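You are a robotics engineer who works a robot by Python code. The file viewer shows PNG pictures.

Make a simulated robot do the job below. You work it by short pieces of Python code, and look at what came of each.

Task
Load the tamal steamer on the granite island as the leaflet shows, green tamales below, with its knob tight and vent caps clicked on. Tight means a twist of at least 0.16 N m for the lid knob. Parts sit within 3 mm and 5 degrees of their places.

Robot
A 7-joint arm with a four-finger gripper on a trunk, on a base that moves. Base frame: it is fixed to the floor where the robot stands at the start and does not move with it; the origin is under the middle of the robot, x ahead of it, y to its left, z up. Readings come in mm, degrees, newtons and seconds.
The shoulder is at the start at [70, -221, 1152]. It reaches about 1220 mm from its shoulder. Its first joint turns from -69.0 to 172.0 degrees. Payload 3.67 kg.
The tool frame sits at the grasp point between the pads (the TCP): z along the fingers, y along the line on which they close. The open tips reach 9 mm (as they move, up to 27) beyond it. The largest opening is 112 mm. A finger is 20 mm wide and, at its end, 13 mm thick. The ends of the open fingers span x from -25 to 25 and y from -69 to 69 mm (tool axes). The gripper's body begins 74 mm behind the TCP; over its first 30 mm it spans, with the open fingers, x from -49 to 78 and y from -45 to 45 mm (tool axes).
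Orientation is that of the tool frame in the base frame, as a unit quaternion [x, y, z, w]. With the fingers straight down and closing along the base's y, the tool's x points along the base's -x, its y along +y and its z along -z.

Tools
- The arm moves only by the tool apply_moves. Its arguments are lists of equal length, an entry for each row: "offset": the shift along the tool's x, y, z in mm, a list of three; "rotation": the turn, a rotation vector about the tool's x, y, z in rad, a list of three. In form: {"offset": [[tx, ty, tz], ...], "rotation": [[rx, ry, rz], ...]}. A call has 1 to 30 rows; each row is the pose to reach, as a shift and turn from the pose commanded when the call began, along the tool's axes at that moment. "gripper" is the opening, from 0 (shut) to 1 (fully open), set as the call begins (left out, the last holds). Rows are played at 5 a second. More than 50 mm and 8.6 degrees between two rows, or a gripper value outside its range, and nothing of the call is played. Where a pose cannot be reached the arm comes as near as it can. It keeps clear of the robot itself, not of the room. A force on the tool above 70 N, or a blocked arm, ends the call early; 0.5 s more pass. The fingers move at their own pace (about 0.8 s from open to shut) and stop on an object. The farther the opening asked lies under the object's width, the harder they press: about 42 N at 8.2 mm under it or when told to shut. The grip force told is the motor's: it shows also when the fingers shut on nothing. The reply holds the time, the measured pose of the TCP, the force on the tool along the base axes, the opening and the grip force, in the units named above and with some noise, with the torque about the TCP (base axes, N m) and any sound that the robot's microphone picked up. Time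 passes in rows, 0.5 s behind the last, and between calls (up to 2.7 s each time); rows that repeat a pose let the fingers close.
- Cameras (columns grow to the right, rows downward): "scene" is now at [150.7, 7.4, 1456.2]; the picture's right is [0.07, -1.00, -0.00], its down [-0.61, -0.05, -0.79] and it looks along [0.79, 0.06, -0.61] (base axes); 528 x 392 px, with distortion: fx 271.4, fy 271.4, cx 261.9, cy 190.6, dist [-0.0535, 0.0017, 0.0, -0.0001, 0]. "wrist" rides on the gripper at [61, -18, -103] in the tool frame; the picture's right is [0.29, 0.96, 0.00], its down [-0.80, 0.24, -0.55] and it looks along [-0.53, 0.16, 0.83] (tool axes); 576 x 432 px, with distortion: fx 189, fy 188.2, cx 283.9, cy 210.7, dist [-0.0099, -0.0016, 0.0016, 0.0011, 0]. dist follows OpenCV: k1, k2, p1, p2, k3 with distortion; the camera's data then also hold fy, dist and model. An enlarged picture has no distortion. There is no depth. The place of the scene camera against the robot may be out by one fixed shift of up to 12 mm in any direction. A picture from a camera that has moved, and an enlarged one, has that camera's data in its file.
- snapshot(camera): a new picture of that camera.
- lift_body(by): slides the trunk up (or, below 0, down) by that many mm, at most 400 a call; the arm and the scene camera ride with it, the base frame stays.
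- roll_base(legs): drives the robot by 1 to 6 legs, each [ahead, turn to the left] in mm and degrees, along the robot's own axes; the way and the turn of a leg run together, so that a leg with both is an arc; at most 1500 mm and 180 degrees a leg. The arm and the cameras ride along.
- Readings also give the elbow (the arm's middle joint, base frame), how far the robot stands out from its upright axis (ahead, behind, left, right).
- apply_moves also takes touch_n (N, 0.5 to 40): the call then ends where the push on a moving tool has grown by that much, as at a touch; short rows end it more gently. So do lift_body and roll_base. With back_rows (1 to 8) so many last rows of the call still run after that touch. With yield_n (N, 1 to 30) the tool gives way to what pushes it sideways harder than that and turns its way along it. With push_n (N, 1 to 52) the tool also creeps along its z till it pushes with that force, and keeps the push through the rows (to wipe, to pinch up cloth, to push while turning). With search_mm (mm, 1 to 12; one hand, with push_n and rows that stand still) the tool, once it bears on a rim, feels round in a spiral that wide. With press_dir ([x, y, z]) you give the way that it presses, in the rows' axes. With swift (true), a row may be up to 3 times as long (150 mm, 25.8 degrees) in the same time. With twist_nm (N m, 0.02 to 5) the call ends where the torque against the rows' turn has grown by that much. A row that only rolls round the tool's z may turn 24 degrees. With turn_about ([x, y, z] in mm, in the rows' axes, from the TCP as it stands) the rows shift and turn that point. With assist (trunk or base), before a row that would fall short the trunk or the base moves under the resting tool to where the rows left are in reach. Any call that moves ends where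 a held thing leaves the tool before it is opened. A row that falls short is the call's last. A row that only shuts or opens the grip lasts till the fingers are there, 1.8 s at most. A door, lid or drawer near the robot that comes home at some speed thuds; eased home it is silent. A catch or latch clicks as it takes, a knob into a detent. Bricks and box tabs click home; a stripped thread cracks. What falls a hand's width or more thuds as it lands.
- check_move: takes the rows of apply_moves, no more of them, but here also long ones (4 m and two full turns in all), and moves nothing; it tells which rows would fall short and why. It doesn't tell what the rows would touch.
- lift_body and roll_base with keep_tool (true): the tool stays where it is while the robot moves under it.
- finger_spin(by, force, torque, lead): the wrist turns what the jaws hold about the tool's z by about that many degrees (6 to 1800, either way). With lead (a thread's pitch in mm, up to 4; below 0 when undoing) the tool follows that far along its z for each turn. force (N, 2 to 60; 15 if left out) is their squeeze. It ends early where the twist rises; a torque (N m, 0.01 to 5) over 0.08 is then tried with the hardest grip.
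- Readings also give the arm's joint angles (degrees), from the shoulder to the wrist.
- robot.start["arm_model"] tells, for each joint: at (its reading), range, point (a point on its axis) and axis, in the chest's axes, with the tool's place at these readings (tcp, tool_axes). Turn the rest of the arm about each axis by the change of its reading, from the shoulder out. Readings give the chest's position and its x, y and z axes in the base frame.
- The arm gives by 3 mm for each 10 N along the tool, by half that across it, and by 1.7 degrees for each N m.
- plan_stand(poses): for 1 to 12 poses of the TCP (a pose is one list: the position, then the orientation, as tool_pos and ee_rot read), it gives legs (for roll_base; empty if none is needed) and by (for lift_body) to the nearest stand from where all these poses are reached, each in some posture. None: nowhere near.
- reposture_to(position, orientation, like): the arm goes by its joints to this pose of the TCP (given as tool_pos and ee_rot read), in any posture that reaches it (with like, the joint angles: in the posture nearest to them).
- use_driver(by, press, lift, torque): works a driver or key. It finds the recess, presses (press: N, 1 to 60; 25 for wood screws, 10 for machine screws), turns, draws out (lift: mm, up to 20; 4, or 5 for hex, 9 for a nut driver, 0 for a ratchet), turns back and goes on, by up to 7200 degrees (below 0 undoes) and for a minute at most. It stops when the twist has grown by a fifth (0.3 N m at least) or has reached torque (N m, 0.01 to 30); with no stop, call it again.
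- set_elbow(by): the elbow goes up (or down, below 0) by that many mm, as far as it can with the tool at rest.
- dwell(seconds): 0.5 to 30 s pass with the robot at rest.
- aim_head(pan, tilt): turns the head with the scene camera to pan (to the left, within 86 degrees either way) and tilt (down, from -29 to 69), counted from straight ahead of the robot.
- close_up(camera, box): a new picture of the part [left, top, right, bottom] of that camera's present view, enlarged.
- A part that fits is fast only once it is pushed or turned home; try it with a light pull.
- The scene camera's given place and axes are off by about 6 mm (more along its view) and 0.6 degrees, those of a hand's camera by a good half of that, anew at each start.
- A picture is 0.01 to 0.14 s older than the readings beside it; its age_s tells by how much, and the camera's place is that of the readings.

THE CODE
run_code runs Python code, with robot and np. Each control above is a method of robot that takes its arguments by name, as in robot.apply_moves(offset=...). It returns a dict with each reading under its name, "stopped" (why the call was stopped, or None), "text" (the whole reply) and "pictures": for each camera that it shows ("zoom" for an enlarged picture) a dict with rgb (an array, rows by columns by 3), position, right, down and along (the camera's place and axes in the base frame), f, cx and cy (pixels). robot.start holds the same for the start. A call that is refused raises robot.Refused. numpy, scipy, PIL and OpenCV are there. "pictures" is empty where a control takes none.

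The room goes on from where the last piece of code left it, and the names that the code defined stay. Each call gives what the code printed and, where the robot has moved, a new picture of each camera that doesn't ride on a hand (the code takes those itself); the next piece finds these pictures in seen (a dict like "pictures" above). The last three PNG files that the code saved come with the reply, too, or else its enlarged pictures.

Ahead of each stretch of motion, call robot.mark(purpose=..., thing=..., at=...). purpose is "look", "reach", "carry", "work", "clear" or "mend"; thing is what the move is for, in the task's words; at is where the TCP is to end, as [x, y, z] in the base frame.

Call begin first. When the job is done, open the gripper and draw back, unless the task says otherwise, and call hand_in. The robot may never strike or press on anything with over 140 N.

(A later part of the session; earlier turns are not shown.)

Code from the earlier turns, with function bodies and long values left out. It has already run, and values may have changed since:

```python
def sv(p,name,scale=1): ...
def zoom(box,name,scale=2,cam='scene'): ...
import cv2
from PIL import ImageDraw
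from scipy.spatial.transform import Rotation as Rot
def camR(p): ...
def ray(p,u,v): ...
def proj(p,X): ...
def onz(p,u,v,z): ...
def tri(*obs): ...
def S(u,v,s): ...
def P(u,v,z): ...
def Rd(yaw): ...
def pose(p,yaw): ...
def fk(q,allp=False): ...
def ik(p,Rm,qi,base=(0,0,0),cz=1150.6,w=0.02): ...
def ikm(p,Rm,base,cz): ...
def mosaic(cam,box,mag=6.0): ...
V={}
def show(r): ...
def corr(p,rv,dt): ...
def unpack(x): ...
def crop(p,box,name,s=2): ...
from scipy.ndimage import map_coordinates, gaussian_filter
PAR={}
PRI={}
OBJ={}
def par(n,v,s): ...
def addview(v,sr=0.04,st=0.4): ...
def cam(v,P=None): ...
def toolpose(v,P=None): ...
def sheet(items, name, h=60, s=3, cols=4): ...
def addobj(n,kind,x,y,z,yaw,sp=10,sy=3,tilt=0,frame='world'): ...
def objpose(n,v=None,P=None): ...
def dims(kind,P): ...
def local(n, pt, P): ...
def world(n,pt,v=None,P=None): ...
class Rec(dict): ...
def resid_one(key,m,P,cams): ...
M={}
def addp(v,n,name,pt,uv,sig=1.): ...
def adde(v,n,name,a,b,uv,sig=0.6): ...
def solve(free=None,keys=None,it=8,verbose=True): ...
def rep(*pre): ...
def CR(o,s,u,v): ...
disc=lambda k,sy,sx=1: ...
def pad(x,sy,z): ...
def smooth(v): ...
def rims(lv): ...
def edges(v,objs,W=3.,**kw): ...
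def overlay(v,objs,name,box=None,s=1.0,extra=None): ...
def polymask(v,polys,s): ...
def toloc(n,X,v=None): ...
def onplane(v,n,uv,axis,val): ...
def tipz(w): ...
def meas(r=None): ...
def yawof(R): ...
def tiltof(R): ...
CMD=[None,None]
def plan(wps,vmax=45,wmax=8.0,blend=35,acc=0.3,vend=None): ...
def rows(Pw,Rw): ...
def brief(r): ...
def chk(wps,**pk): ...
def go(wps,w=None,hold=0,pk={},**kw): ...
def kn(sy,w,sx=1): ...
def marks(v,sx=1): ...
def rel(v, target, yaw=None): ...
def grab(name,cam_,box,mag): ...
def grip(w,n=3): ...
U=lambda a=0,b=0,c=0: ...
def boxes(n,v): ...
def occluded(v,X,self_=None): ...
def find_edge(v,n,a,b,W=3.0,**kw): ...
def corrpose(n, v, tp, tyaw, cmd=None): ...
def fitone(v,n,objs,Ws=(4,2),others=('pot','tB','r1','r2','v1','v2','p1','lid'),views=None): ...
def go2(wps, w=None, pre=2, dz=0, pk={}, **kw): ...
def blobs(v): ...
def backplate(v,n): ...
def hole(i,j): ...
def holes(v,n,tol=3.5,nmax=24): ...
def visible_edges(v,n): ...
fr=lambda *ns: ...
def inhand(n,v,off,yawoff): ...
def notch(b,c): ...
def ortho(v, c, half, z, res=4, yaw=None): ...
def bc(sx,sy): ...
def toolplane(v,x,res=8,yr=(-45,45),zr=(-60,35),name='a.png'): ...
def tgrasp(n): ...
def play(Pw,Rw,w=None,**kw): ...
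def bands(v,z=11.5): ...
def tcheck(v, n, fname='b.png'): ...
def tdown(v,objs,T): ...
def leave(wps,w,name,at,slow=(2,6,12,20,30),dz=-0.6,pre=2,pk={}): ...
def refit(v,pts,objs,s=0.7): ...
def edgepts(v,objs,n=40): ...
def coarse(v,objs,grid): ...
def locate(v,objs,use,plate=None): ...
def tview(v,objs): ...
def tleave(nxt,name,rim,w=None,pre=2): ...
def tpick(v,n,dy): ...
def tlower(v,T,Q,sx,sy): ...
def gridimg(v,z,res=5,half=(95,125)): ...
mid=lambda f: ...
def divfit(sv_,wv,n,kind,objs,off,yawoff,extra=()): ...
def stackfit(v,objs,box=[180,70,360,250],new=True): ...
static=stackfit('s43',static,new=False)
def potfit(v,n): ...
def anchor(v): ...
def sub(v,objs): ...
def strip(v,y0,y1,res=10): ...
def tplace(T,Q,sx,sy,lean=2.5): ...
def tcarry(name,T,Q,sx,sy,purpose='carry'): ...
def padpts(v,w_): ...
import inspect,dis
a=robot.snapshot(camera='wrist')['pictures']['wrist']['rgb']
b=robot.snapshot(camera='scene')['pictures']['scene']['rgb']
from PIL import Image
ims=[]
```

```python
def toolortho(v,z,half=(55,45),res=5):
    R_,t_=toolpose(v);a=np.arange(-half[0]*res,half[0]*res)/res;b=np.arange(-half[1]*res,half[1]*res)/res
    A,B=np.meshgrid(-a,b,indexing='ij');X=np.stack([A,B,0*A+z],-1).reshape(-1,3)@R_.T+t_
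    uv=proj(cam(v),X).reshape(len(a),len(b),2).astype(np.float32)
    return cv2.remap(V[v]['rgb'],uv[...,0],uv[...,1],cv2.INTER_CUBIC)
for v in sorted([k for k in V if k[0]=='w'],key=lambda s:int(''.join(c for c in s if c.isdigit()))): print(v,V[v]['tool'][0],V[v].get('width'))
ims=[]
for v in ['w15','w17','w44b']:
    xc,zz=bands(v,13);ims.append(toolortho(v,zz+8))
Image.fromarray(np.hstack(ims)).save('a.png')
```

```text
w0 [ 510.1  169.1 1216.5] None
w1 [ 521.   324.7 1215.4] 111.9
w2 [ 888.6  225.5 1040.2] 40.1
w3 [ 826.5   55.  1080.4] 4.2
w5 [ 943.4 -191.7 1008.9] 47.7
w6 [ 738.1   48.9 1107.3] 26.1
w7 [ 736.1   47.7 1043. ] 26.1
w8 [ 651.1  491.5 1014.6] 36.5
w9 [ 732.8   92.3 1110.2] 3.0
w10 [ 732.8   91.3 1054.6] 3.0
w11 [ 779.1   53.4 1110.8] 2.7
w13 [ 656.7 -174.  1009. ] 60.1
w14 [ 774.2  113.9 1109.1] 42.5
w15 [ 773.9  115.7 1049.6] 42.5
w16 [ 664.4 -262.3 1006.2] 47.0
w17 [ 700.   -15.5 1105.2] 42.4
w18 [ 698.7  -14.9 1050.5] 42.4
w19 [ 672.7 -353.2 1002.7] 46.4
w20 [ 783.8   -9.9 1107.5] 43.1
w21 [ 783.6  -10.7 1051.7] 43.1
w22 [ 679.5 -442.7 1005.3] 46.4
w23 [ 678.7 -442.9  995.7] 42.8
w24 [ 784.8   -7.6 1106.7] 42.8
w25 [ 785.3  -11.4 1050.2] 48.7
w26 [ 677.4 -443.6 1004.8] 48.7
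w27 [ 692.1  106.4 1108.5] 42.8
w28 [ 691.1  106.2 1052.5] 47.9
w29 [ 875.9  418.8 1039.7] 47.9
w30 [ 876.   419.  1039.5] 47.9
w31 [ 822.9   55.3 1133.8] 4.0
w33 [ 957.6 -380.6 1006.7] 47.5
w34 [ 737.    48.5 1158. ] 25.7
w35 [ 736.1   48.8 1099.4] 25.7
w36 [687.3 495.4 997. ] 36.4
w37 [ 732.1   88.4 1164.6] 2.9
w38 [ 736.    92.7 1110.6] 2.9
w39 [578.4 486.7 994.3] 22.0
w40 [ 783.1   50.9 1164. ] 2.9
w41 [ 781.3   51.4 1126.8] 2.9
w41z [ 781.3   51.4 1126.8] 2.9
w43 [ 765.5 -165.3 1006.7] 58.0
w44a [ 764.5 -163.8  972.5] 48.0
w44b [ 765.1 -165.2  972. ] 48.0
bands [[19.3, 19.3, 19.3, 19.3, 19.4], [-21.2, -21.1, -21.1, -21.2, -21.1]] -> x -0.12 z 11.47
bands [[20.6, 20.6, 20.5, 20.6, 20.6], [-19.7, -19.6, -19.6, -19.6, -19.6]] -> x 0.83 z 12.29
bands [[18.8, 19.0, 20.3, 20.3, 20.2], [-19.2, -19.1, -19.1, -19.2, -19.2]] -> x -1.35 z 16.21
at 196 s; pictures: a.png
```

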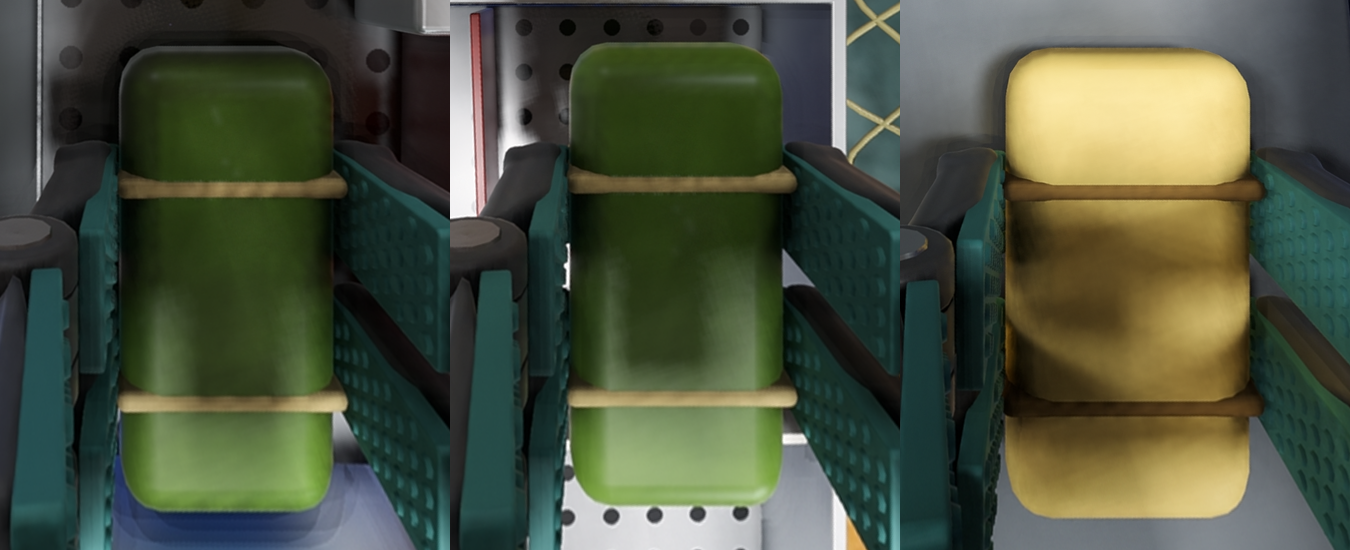

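```python
TX=[43.9,0.6]
def tplace(T,Q,sx,sy,lean=5):
    yy=PAR['pot.yaw']+0.4;c=world('pot',lambda P:(TX[0],sy*62+TX[1],0));c[2]=PAR[Q+'.z']+13
    R=Rot.from_euler('z',yy,degrees=True)*Rot.from_euler('y',-sx*lean,degrees=True)*Rd(90)
    return c,R
print(PAR[static[2]+'.z'],PAR[static[2]+'.yaw'],PAR[static[3]+'.yaw'],PAR[static[1]+'.yaw'])
c,R=tplace(static[1],static[2],1,1);print(c,R.as_matrix().round(3))
r=tcarry('yellow tamal 1',static[1],static[2],1,1);print(r['text'])
tview('w46',static);print(bands('w46',15))
Image.fromarray(toolortho('w46',22)).save('b.png')
overlay('w46',[static[1],static[3],static[4],'lid'],'a.png',None,1.0)
```

```text
1067.0792397979772 4.681699260557273 4.66441424688151 4.704168913616718
[ 776.66  114.14 1080.08] [[ 0.08 -0.99  0.09]
 [-1.   -0.08  0.01]
 [-0.   -0.09 -1.  ]]
rows 19
t=200.0 stop=None pos=[776.3, 114.5, 1167.5] F=[-0.3, -1.1, -0.5] T=[0.02, -0.04, 0.04] w=48.0 g=17.9 q=[146.0, 27.4, 43.7, 106.5, -49.7, -67.3, -25.7]
   > joints allow a turn about the tool's z of: [220.0, -160.0]
   tcp [ 776.32  114.35 1167.06] yaw 94.54 tilt [ 0.77 -5.17] err [2.14 0.41 0.59] yawerr -0.15
time_s: 200.0
tool_pos: [776.3, 114.5, 1167.5]
ee_rot: [0.734, -0.678, 0.029, -0.035]
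force: [-0.3, -1.1, -0.5]
torque: [0.02, -0.04, 0.04]
width: 48.0
grasp_force: 17.9
joint angles: [146.0, 27.4, 43.7, 106.5, -49.7, -67.3, -25.7]
elbow: [553.5, -305.1, 1528.0]
joints allow a turn about the tool's z of: [220.0, -160.0]
trunk travel left (down, up): [-599.0, 241.0]
robot x, y, heading: [80.4, 12.0, 17.0]
stands out: [738.0, 280.0, 300.0, 532.0]
chest position: [83.4, 11.7, 1151.1]
chest axes: [[0.9557, 0.2944, 0.0001], [-0.2944, 0.9557, 0.0006], [0.0, -0.0006, 1.0]]
head pan, tilt: [-12.9, 43.1]
n 70 median|r| 0.38
holes 65
w46 rx=-0.02(0.03) ry=0.07(0.02) rz=-0.06(0.02) x=0.68(0.10) y=-0.07(0.11) z=-0.55(0.10)
bands [[19.7, 19.7, 19.7, 19.7, 19.6], [-20.4, -20.4, -20.3, -20.3, -20.3]] -> x -0.22 z 14.77
(np.float64(-0.21710589799982927), np.float64(14.77039488822443))
at 200 s; pictures: scene, b.png, a.png
```

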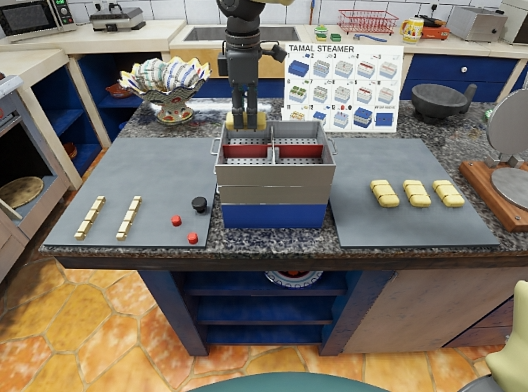

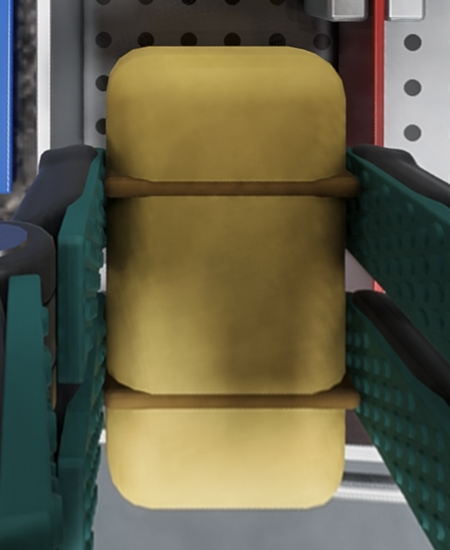

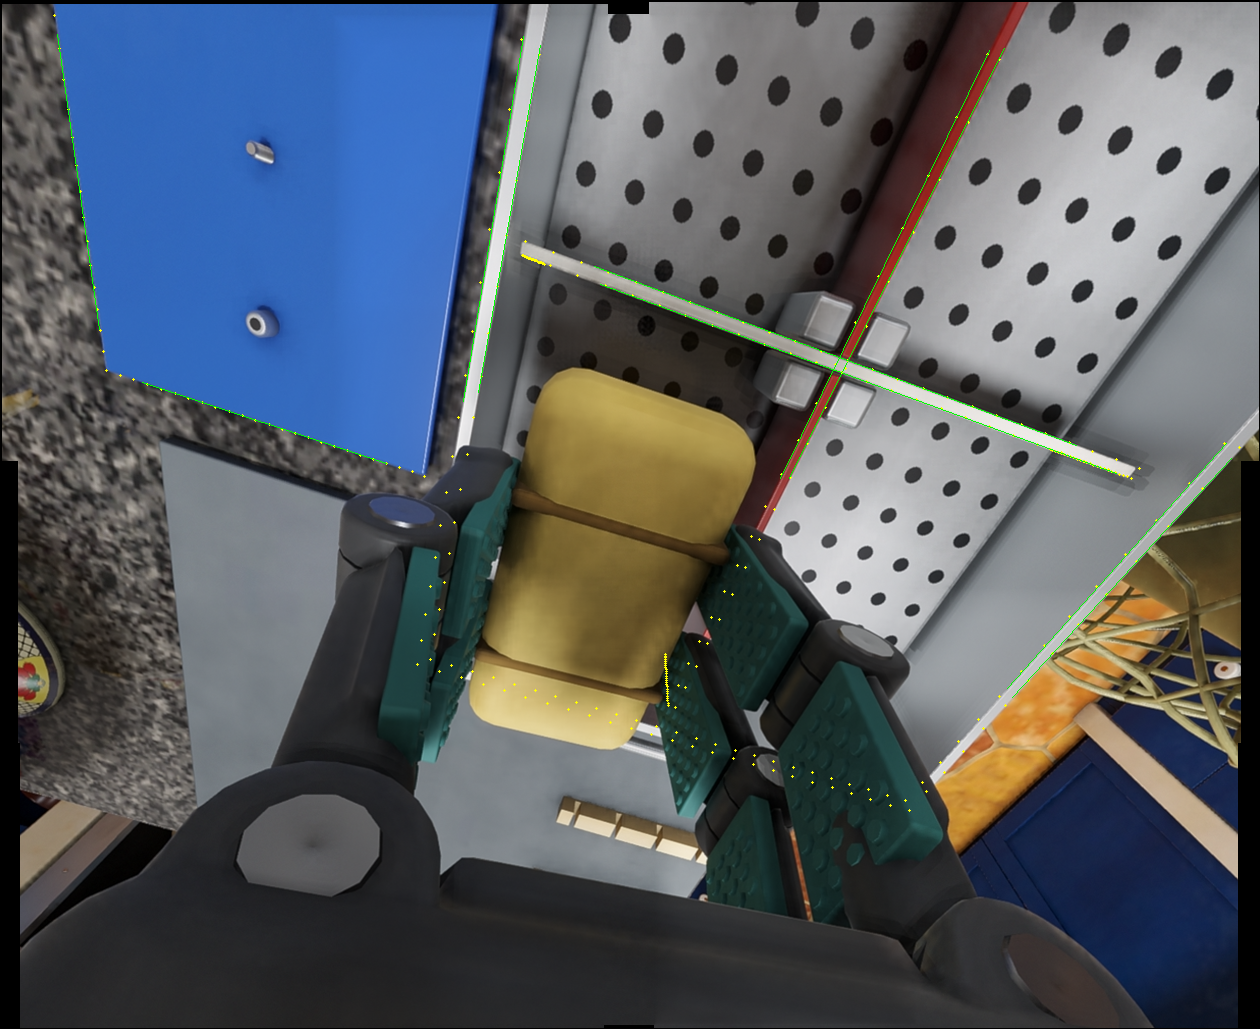

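```python
def tlower(v,T,Q,sx,sy,drop=7):
    xc,zz=bands(v,15);assert abs(xc)<3.5 and 9<zz<20
    c,R=tplace(T,Q,sx,sy);p,Rc=rel(v,c+[0,0,drop]+R.apply([-xc,0,-(zz+12.6)]),R)
    r=go([(p+[0,0,43],Rc,2),(p,Rc)],pk=dict(vmax=5,wmax=1,acc=0.8,vend=0.3),touch_n=3)
    print('height over planned seat',round(CMD[0][2]-p[2],1));return r
def where(v):
    xc,zz=bands(v,15);R_,t_=toolpose(v);c=t_+R_@np.array([xc,0,zz+12.6]);l=toloc('pot',c)
    print('tamal centre in pot frame',l[:2],'bottom over plate',round(c[2]-13-PAR[static[2]+'.z'],1),'yaw',round(yawof(Rot.from_matrix(R_))-90-PAR['pot.yaw'],2))
r=tlower('w46',static[1],static[2],1,1);print(r['text'].split('joint angles')[0])
tview('w47',static);where('w47')
overlay('w47',[static[1],static[3],static[4],'lid'],'a.png',None,1.0)
```

```text
bands [[19.7, 19.7, 19.7, 19.7, 19.6], [-20.4, -20.4, -20.3, -20.3, -20.3]] -> x -0.22 z 14.77
rows 12
t=202.9 stop=None pos=[774.2, 115.7, 1113.8] F=[-0.2, -0.7, -1.1] T=[-0.02, 0.0, 0.0] w=48.0 g=18.0 q=[143.4, 26.6, 41.9, 109.0, -52.5, -63.0, -23.4]
   > joints allow a turn about the tool's z of: [220.0, -160.0]
   tcp [ 773.99  115.71 1113.57] yaw 94.54 tilt [ 0.05 -4.88] err [-0.97  1.22 -0.86] yawerr -0.12
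height over planned seat -0.9
time_s: 202.9
tool_pos: [774.2, 115.7, 1113.8]
ee_rot: [0.734, -0.678, 0.031, -0.03]
force: [-0.2, -0.7, -1.1]
torque: [-0.02, 0.0, 0.0]
width: 48.0
grasp_force: 18.0

n 68 median|r| 0.39
  bad (('w47', 't2_s43', "((1, -1, 't'), (1, 1, 't'))"), [-4.7, -4.9])
holes 42
w47 rx=0.04(0.03) ry=0.00(0.03) rz=-0.06(0.02) x=-0.13(0.09) y=-0.80(0.10) z=-1.23(0.07)
bands [[19.7, 19.7, 19.6, 19.7, 19.7], [-20.4, -20.4, -20.3, -20.4, -20.2]] -> x -0.24 z 14.8
tamal centre in pot frame [43.99 63.16] bottom over plate 6.5 yaw 0.3
at 203 s; pictures: scene, a.png
```

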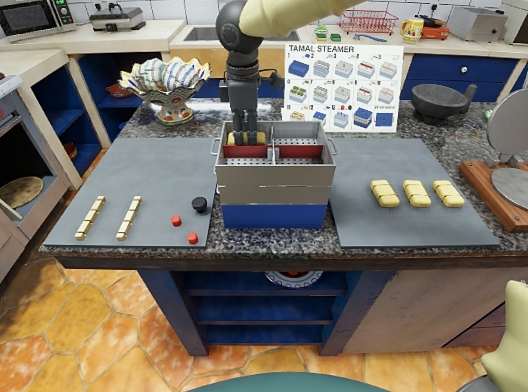

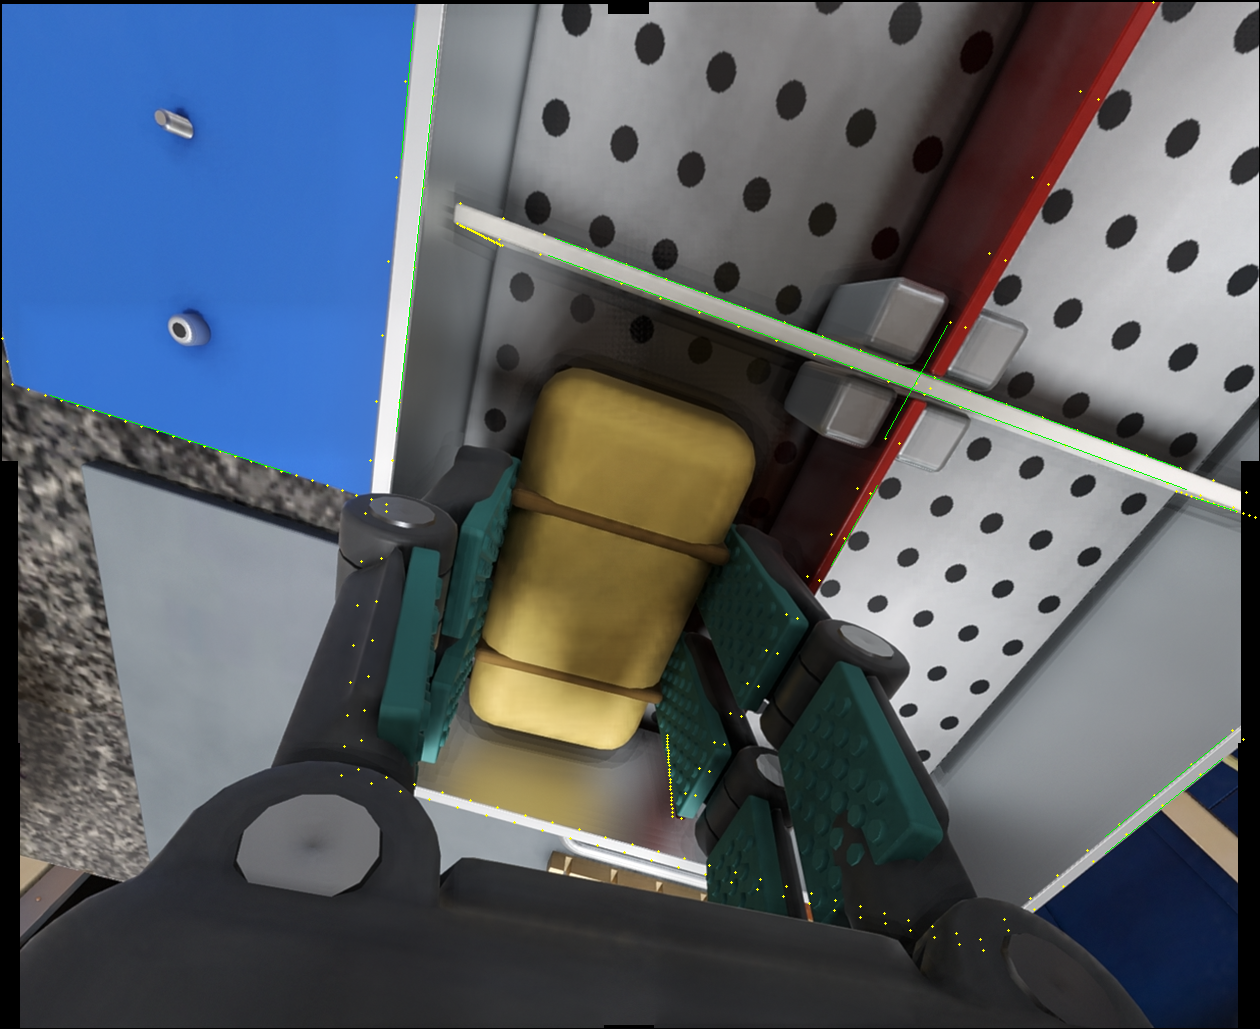

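```python
def redprof(v,o,ys=(-90,-60,-30,40,60)):
    c=cam(v);im=V[v]['rgb'].astype(float);z=PAR[o+'.z'];out=[]
    for y in ys:
        xs=np.arange(-8,10,0.1);X=np.array([np.r_[world('pot',(x,y,0))[:2],z] for x in xs]);uv=proj(c,X)
        pr=np.stack([map_coordinates(im[...,k],[uv[:,1],uv[:,0]],order=1) for k in range(3)],-1)
        red=(pr[:,0]>1.8*pr[:,1])&(pr[:,0]>40)
        out.append((y,round(xs[red].min(),1) if red.any() else None))
    return out
print(PAR[static[3]+'.z'])
for v in('w40','w41','w46','w47'): print(v,redprof(v,static[3]))
im,bk=ortho('w47',world('pot',(30,40,0)),(70,90),PAR[static[3]+'.z'],6,PAR['pot.yaw']);Image.fromarray(im).save('a.png')
```

```text
1102.7062665100532
w40 [(-90, None), (-60, None), (-30, None), (40, None), (60, None)]
w41 [(-90, None), (-60, None), (-30, None), (40, None), (60, None)]
w46 [(-90, None), (-60, None), (-30, None), (40, None), (60, None)]
w47 [(-90, None), (-60, None), (-30, None), (40, None), (60, None)]
at 203 s; pictures: a.png
```

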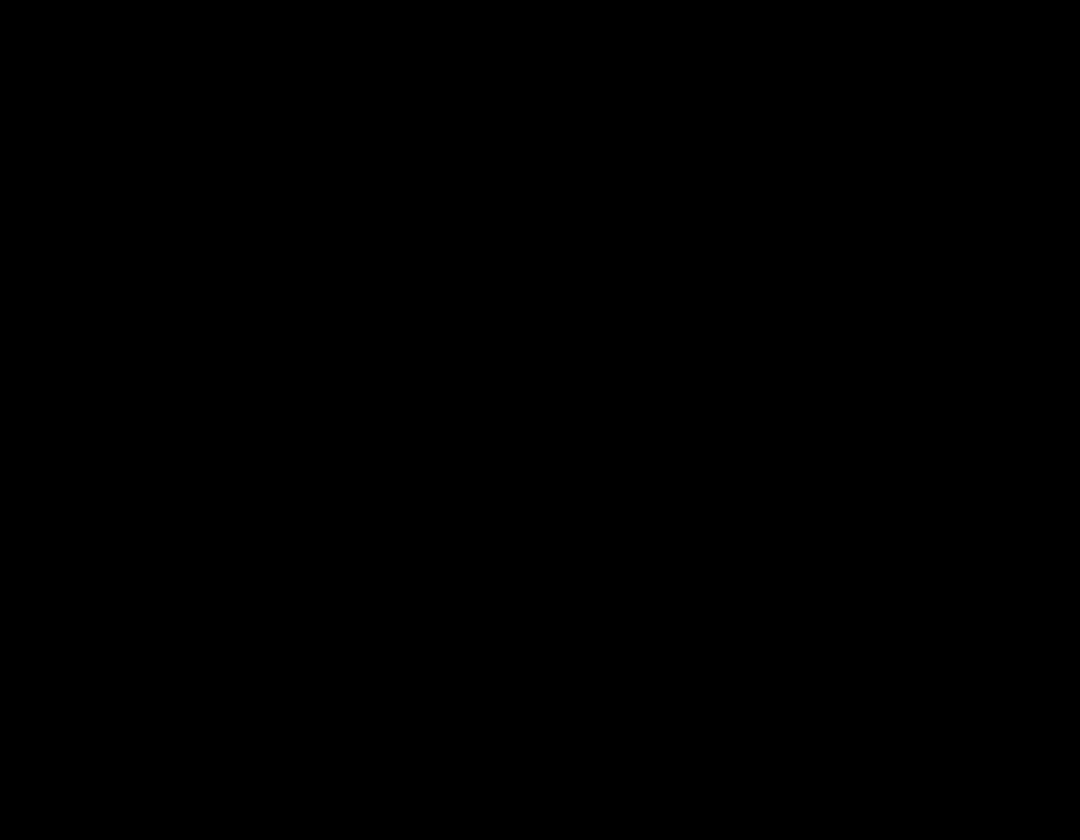

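```python
def PW(x,y,z):
    a=np.radians(PAR['pot.yaw']);return np.array([PAR['pot.x']+x*np.cos(a)-y*np.sin(a),PAR['pot.y']+x*np.sin(a)+y*np.cos(a),z])
def redprof(v,o,ys=(-90,-60,-30,40,60)):
    c=cam(v);im=V[v]['rgb'].astype(float);z=PAR[o+'.z'];out=[]
    for y in ys:
        xs=np.arange(-8,10,0.1);X=np.array([PW(x,y,z) for x in xs]);uv=proj(c,X)
        pr=np.stack([map_coordinates(im[...,k],[uv[:,1],uv[:,0]],order=1) for k in range(3)],-1)
        red=(pr[:,0]>1.8*pr[:,1])&(pr[:,0]>40)
        out.append((y,round(float(xs[red].min()),1) if red.any() else None))
    return out
for v in('w40','w41','w46','w47'): print(v,redprof(v,static[3]))
ims=[ortho(v,PW(30,20,0),(70,100),PAR[static[3]+'.z'],5,PAR['pot.yaw'])[0] for v in('w46','w47')];Image.fromarray(np.vstack(ims)).save('a.png')
```

```text
w40 [(-90, 1.1), (-60, 1.0), (-30, 0.8), (40, 0.4), (60, 0.2)]
w41 [(-90, 1.0), (-60, 0.9), (-30, 0.7), (40, 0.3), (60, 0.1)]
w46 [(-90, None), (-60, 1.5), (-30, 1.3), (40, 1.1), (60, None)]
w47 [(-90, None), (-60, None), (-30, 0.6), (40, 0.3), (60, None)]
at 203 s; pictures: a.png
```

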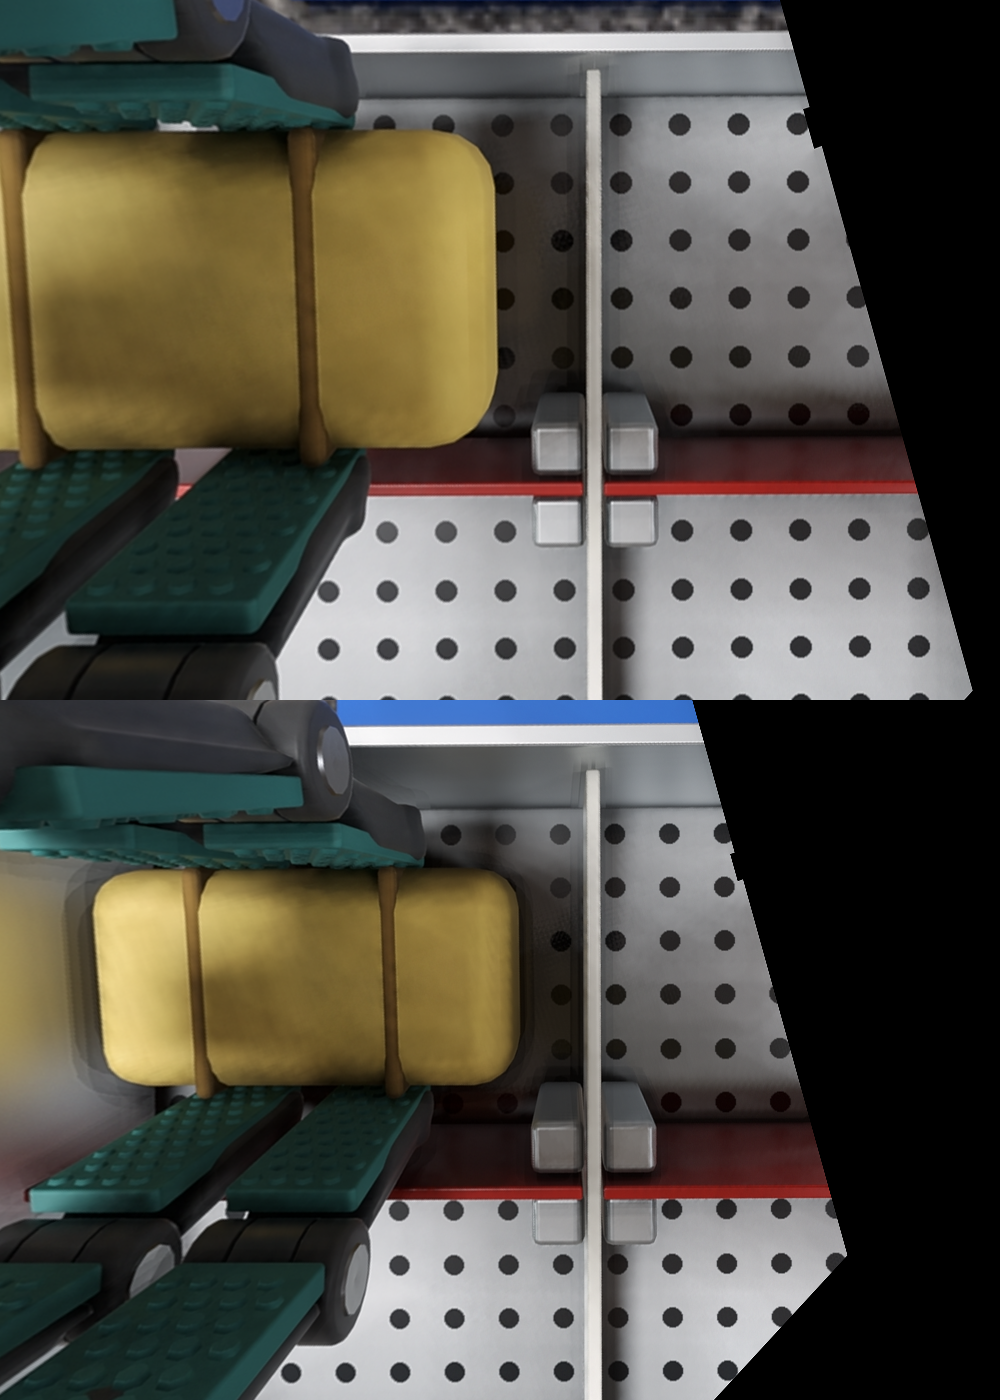

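```python
robot.mark(purpose='clear',thing='yellow tamal 1',at=CMD[0].tolist())
r=grip(52.4,2);print(r['text'].split('joint angles')[0])
tview('w48',static);print(redprof('w48',static[3]))
def tfit(v,sx,sy,z=None):
    # top view round a tamal place, with the place's outline (true pot frame)
    z=PAR[static[2]+'.z']+13 if z is None else z
    res=6;c=PW(sx*44.5+1.2-sy*0.4,sy*62-1.0+sx*0.3,0);im,bk=ortho(v,c,(45,65),z,res,PAR['pot.yaw']+0.37);im=Image.fromarray(im);d=ImageDraw.Draw(im)
    for a in(-24,24): d.line([0,(45+a)*res,130*res,(45+a)*res],fill=(255,0,255))
    for b in(-46,-20,20,46): d.line([(65+b)*res,0,(65+b)*res,90*res],fill=(255,0,255))
    return im
z0=PAR[static[2]+'.z']
Image.fromarray(np.vstack([np.array(tfit('w47',1,1,z0+6.5+19)),np.array(tfit('w48',1,1,z0+19))])).save('a.png')
print(bands('w48',21))
```

```text
t=203.6 stop=None pos=[773.7, 114.1, 1115.5] F=[-1.1, 0.2, 0.3] T=[-0.01, 0.0, -0.01] w=52.7 g=0.1 q=[143.4, 26.6, 41.9, 109.0, -52.5, -63.1, -23.4]
   > mean force: [0.14, -0.12, -0.45]
   > joints allow a turn about the tool's z of: [220.0, -160.0]
   tcp [ 774.45  114.35 1115.51] yaw 94.55 tilt [ 0.04 -4.89] err [ 0.45 -1.36  1.94] yawerr -0.04
time_s: 203.6
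tool_pos: [773.7, 114.1, 1115.5]
ee_rot: [0.734, -0.678, 0.03, -0.028]
force: [-1.1, 0.2, 0.3]
mean force: [0.14, -0.12, -0.45]
torque: [-0.01, 0.0, -0.01]
width: 52.7
grasp_force: 0.1

n 56 median|r| 0.43
holes 39
w48 rx=-0.01(0.03) ry=0.06(0.03) rz=-0.06(0.02) x=-0.42(0.10) y=-0.75(0.10) z=0.43(0.09)
[(-90, None), (-60, None), (-30, 2.0), (40, -1.0), (60, None)]
bands [[20.4, 20.3, 20.2, 20.1, 20.0], [-19.0, -19.3, -19.5, -19.7, -20.0]] -> x 0.02 z 21.72
(np.float64(0.018573040199015622), np.float64(21.71523288259057))
at 204 s; pictures: scene, a.png
```

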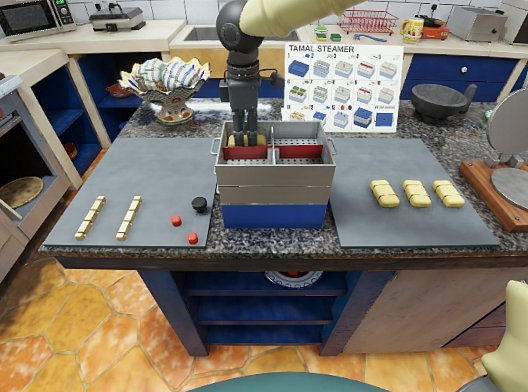

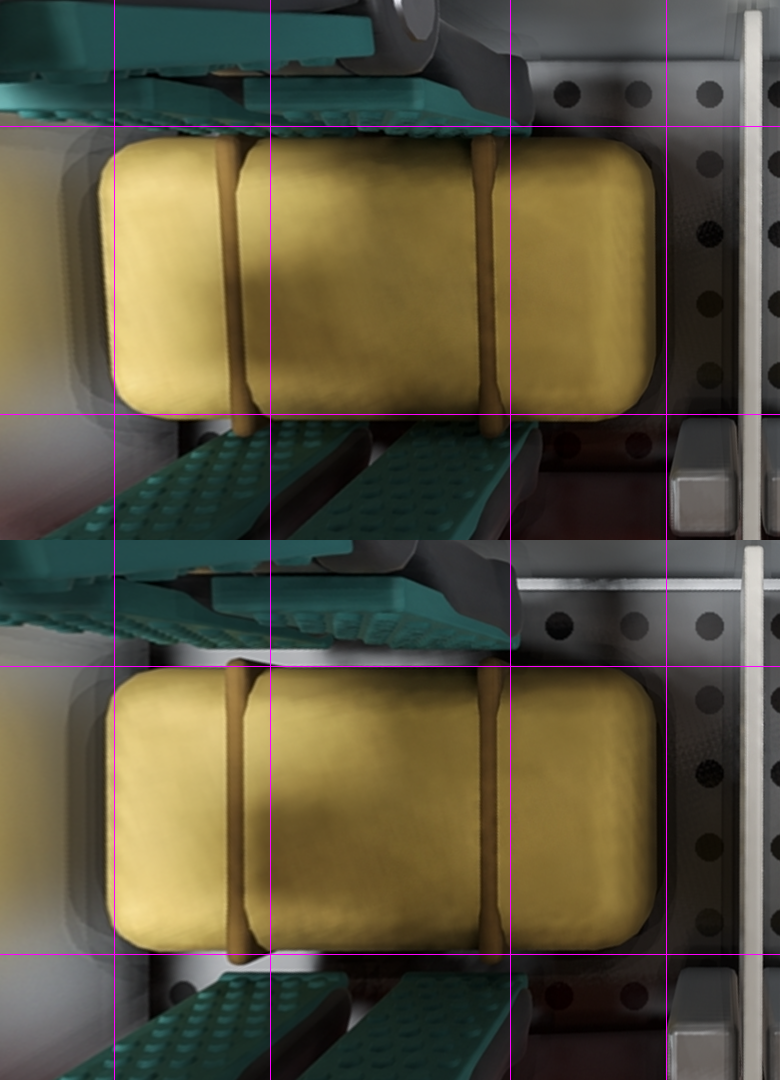

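```python
static=stackfit('s48',static)
print(static)
def wfit(v,objs):
    # fit tier, plate and dividers in a wrist view, with the lid on the counter and the arm's reading as anchors
    new=[]
    for o in objs[1:5]:
        n=o[:2]+'_'+v;new.append(n);z=PAR[o+'.z'];addobj(n,OBJ[o]['kind'],*[PAR[o+'.'+k] for k in('x','y','z','yaw')],sp=2,sy=2);PRI[n+'.z']=(z,0.1)
    for k in list(M):
        if k[0]==v: M.pop(k)
    V[v]['objs']=[objs[0]]+new+objs[5:]
    holes(v,new[1],3)
    for W in(3,2):
        edges(v,[new[0],new[2],new[3],'lid'],W);solve(free=fr(v,*new),keys=[k for k in M if k[0]==v],verbose=False)
    for n in new: print(n,'in pot frame',toloc('pot',world(n,(0,0,'t'))),'yaw',round((PAR[n+'.yaw']-PAR['pot.yaw']+45)%90-45,2))
    rep(v);overlay(v,[new[0],new[2],new[3],'lid'],'b.png',None,1.0)
wfit('w48',static)
```

```text
s48 anchors 22 rms px 0.82
t2_s48 in pot frame [  1.16  -0.17 111.64] yaw 0.27
q2_s48 in pot frame [-0.33  0.64 63.15] yaw 0.27
R2_s48 in pot frame [-0.37  1.06 98.79] yaw 2.37
W2_s48 in pot frame [ 1.12  0.71 98.85] yaw 0.13
['pot', 't2_s48', 'q2_s48', 'R2_s48', 'W2_s48', 't1_s29', 'lid']
t2_w48 in pot frame [ -0.25  -0.15 111.53] yaw -0.67
q2_w48 in pot frame [ 1.28  1.04 63.26] yaw 0.23
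R2_w48 in pot frame [-1.47  1.01 98.79] yaw 2.5
W2_w48 in pot frame [ 1.99  1.16 98.85] yaw 0.17
w48 rx=-0.03(0.04) ry=-0.00(0.04) rz=-0.00(0.04) x=0.14(0.63) y=-0.54(0.31) z=0.21(0.23)
at 204 s; pictures: a.png, b.png
```

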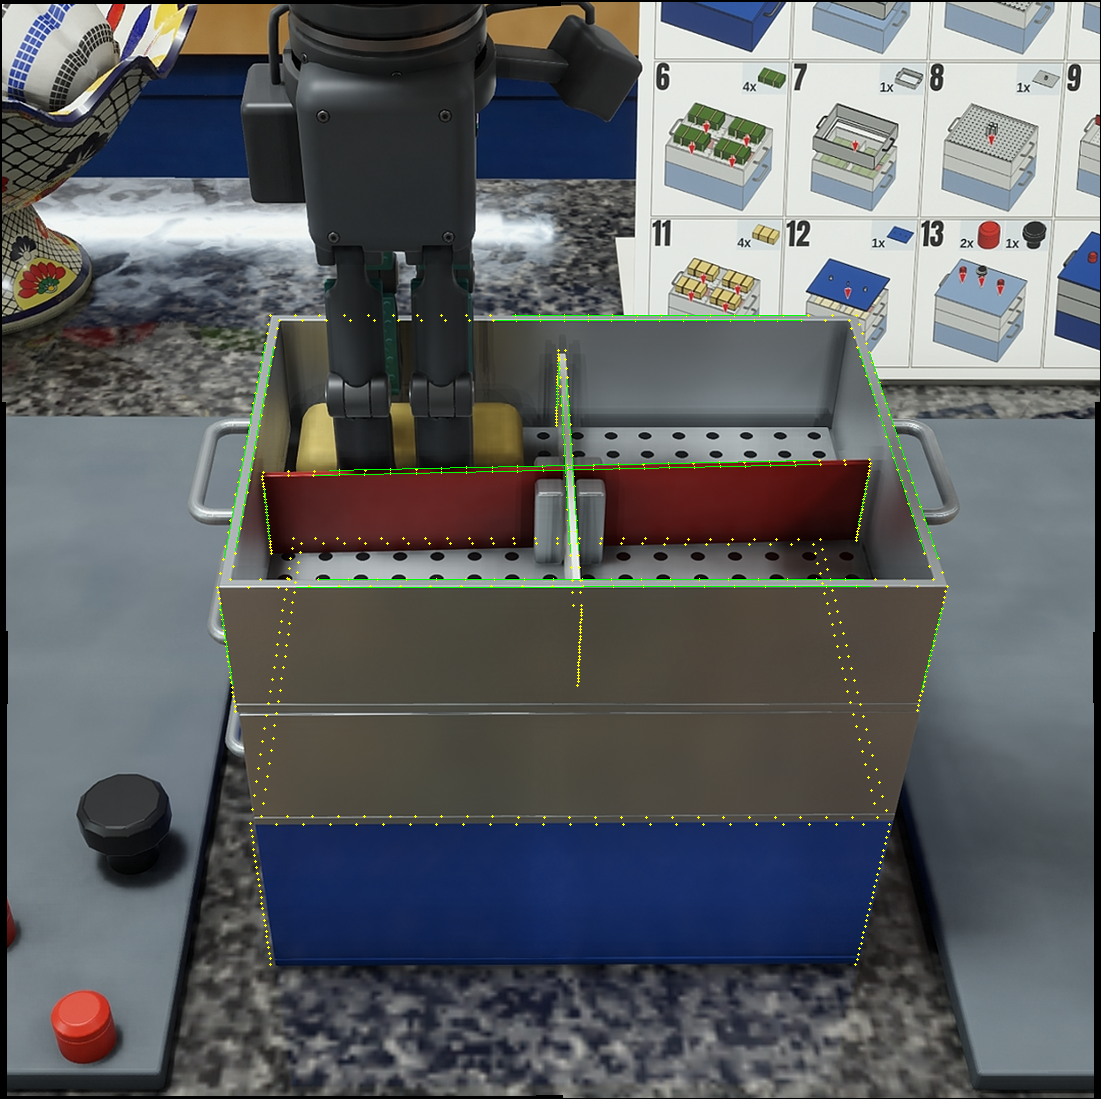

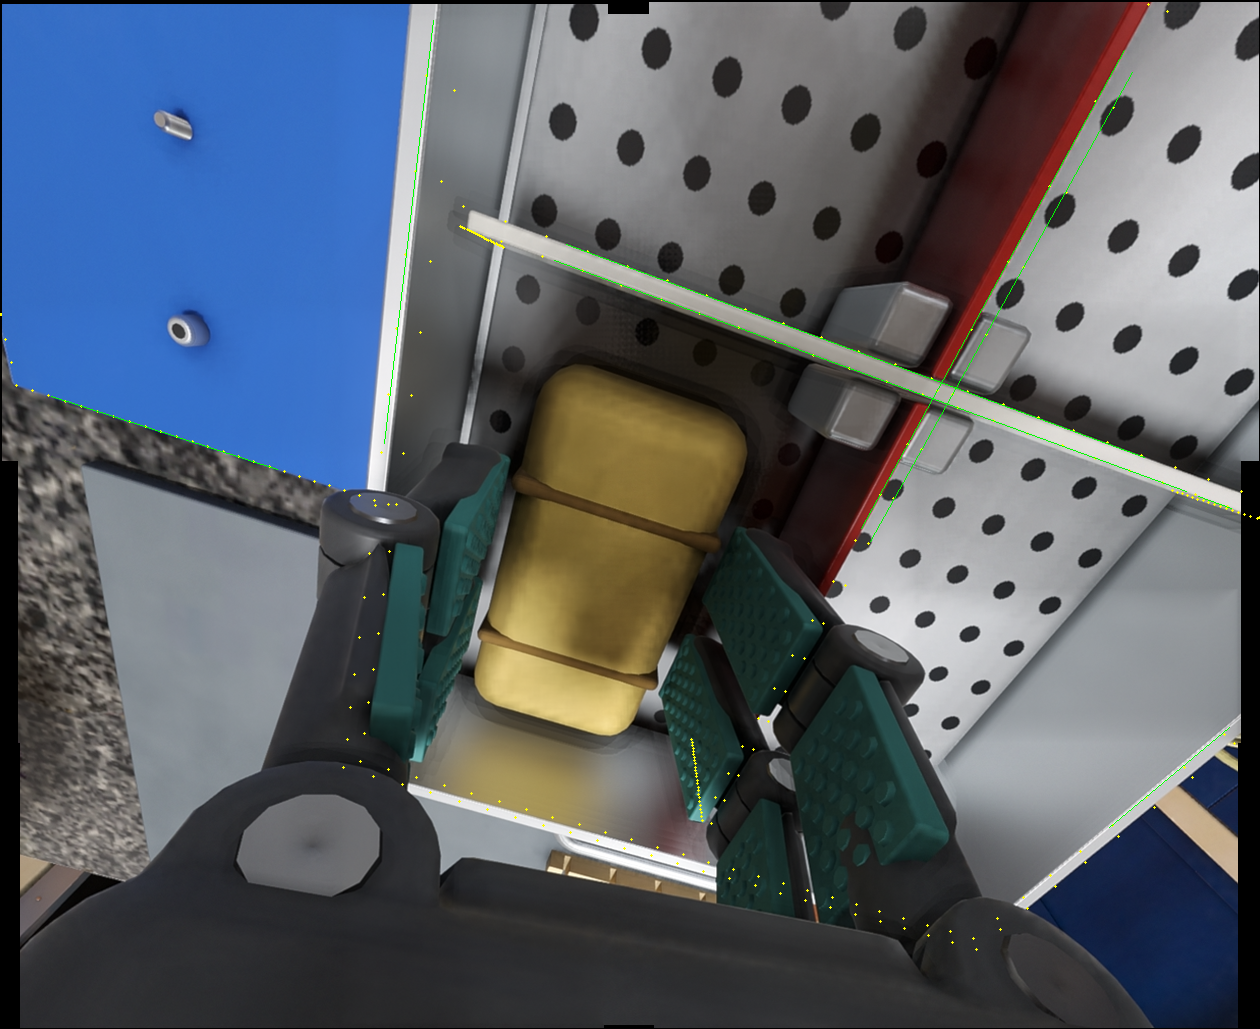

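```python
r=tleave('y2','yellow tamal 2',1116,pre=0)
grab('w49','wrist',[100,40,450,320],3);dy=tcheck('w49','y2');print(dy)
static=stackfit('s49',static)
```

```text
rows 20
t=208.3 stop=None pos=[770.0, -255.0, 1007.8] F=[-1.0, 0.2, -0.7] T=[-0.02, 0.02, -0.02] w=52.7 g=0.1 q=[152.3, 73.2, 28.3, 119.6, -77.2, -82.8, 43.7]
   > joints allow a turn about the tool's z of: [130.0, -210.0]
   tcp [ 769.48 -256.17 1006.88] yaw 10.19 tilt [-0.27  0.32] err [-2.35 -1.22  1.88] yawerr 0.44
elbow [460.7, -620.4, 1281.8]
tie offsets along the tamal [[-1.8, -1.8, -1.9, -1.9, -1.9], [-2.3, -2.4, -2.4, -2.4, -2.4]]
-2.122039798224515
s49 anchors 21 rms px 0.18
t2_s49 in pot frame [  1.17  -0.16 111.62] yaw 0.29
q2_s49 in pot frame [-0.29  0.62 63.15] yaw 0.28
R2_s49 in pot frame [-0.31  1.07 98.8 ] yaw 2.42
W2_s49 in pot frame [ 0.83  0.76 98.85] yaw 0.19
at 208 s; pictures: scene, b.png, a.png
```

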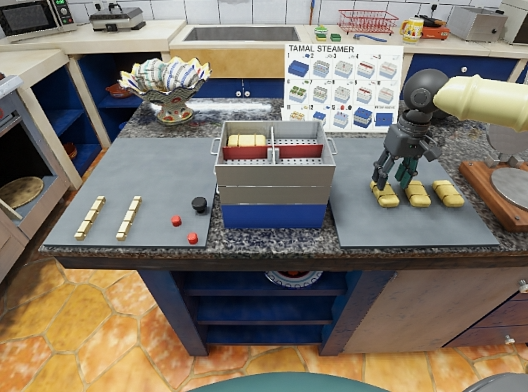

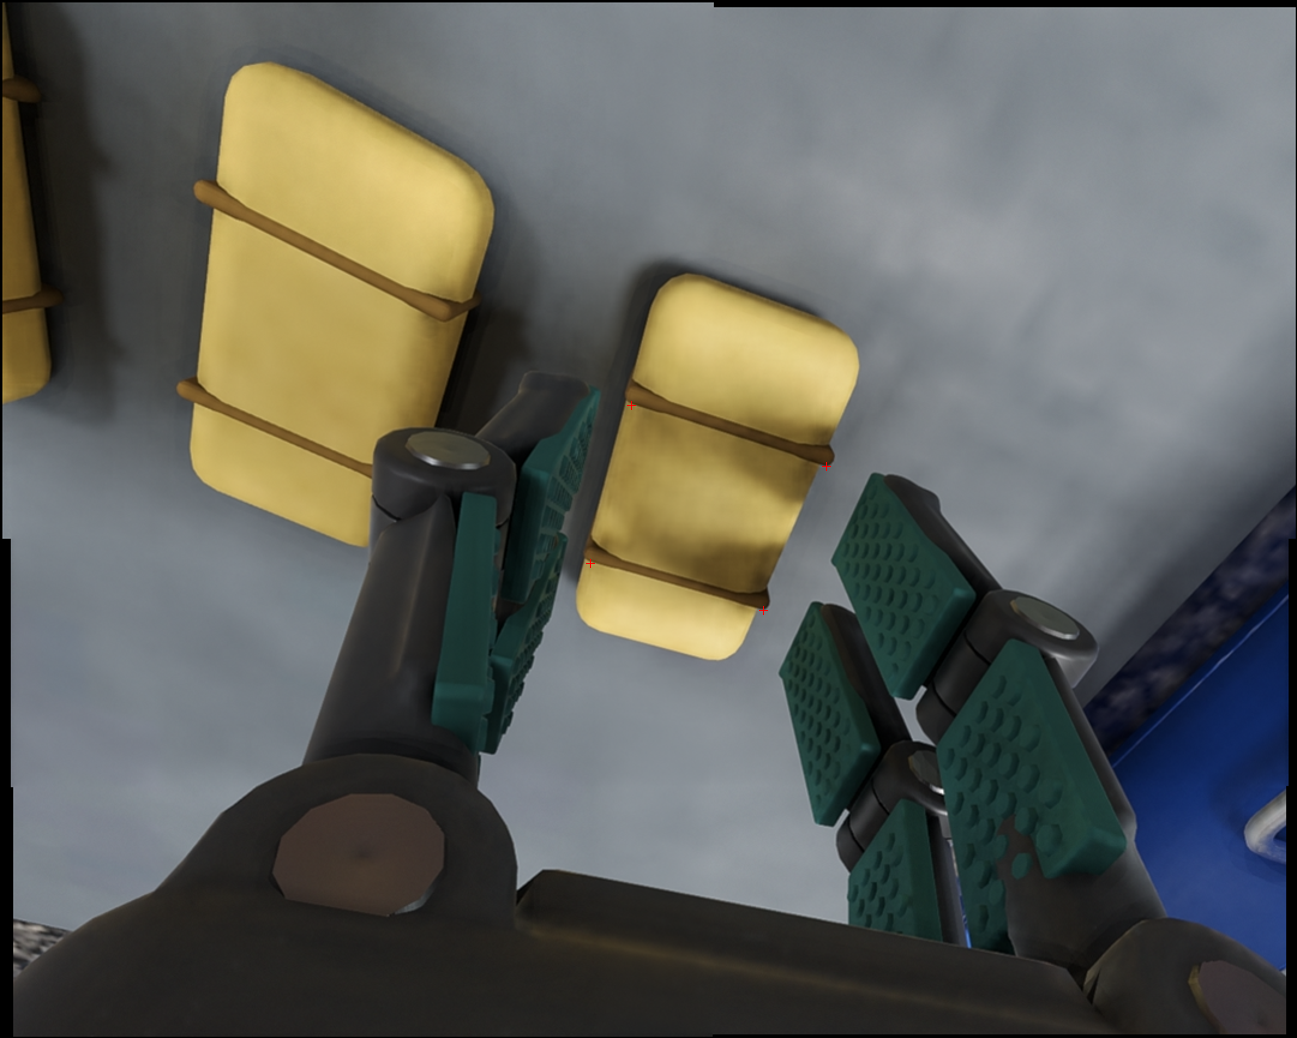

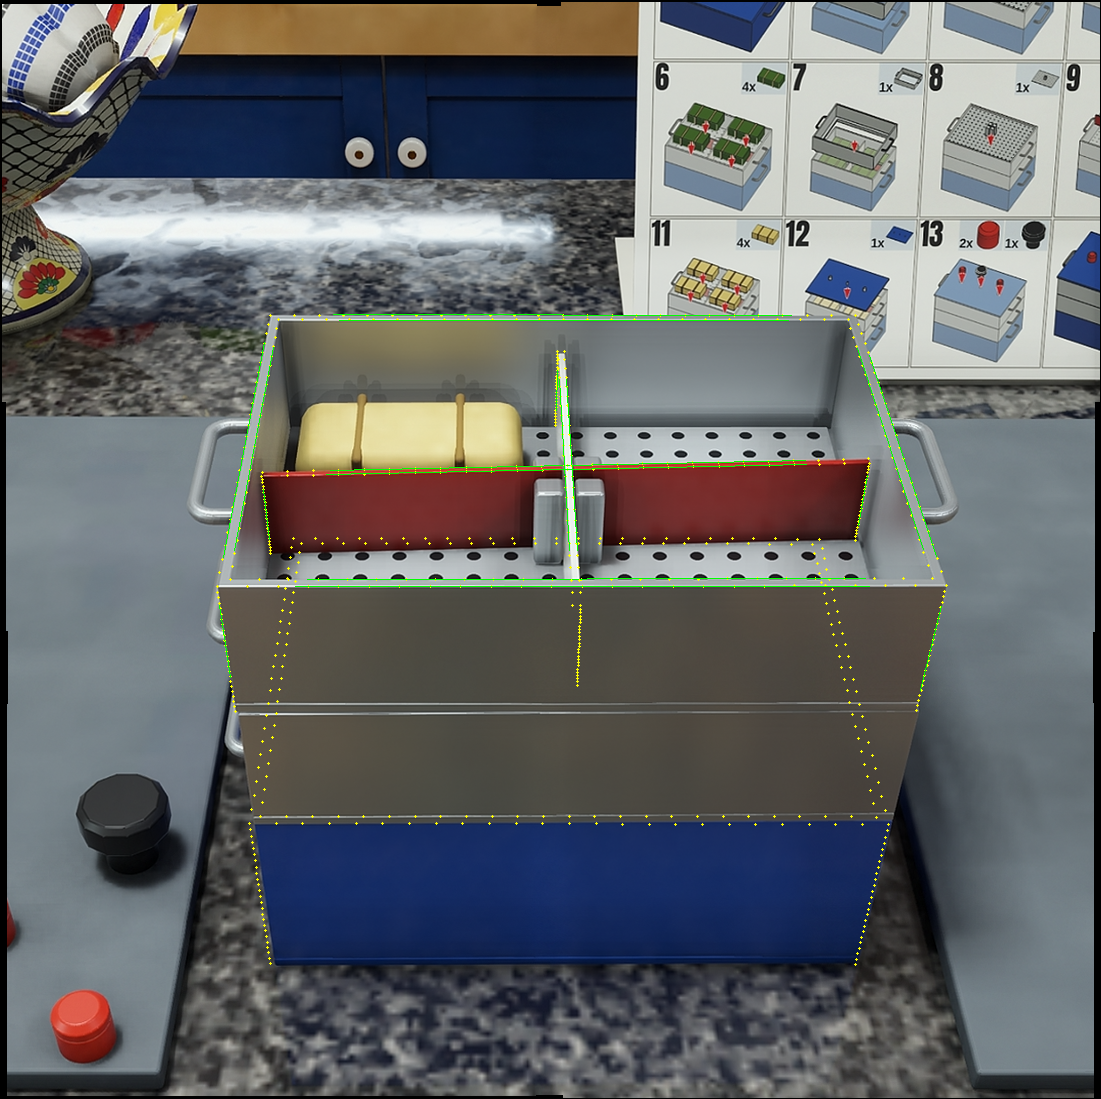

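```python
def tpick(v,n,dy,up=5.0):
    g,gy=tgrasp(n);g=g+objpose(n)[0]@np.array([0,dy,0]);p,R=rel(v,g+[0,0,up],gy)
    go([(p,R)],w=60,pk=dict(vmax=16,acc=0.45))
    r=grip(44.5,2);print(r['width'],r['grasp_force']);assert 46.5<r['width']<49.5 and r['grasp_force']>8
tpick('w49','y2',dy)
grab('w50','wrist',[200,80,400,280],3);xc,zz=bands('w50',17)
Image.fromarray(toolortho('w50',24)).save('b.png')
```

```text
rows 4
t=209.6 stop=None pos=[772.1, -255.3, 974.8] F=[0.1, -0.5, -0.2] T=[0.02, 0.06, -0.01] w=59.9 g=0.1 q=[150.2, 73.3, 26.8, 120.1, -79.3, -79.0, 44.5]
   > joints allow a turn about the tool's z of: [130.0, -210.0]
   tcp [ 772.19 -254.82  975.09] yaw 9.64 tilt [ 0.27 -0.15] err [ 1.93 -0.68  0.17] yawerr 0.05
t=211.2 stop=None pos=[772.4, -253.7, 974.3] F=[-0.9, -0.1, -1.0] T=[-0.01, 0.01, 0.01] w=47.9 g=16.3 q=[150.1, 73.1, 26.8, 120.0, -79.2, -78.8, 45.1]
   > mean force: [-0.03, 0.04, -0.02]
   > joints allow a turn about the tool's z of: [130.0, -210.0]
   tcp [ 772.27 -253.74  974.82] yaw 9.26 tilt [ 0.34 -0.09] err [ 2.01  0.39 -0.1 ] yawerr -0.32
47.9 16.3
bands [[20.6, 20.6, 20.6, 20.6, 20.6], [-19.2, -19.4, -19.3, -19.1, -19.1]] -> x 0.5 z 17.39
at 211 s; pictures: scene, b.png
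```

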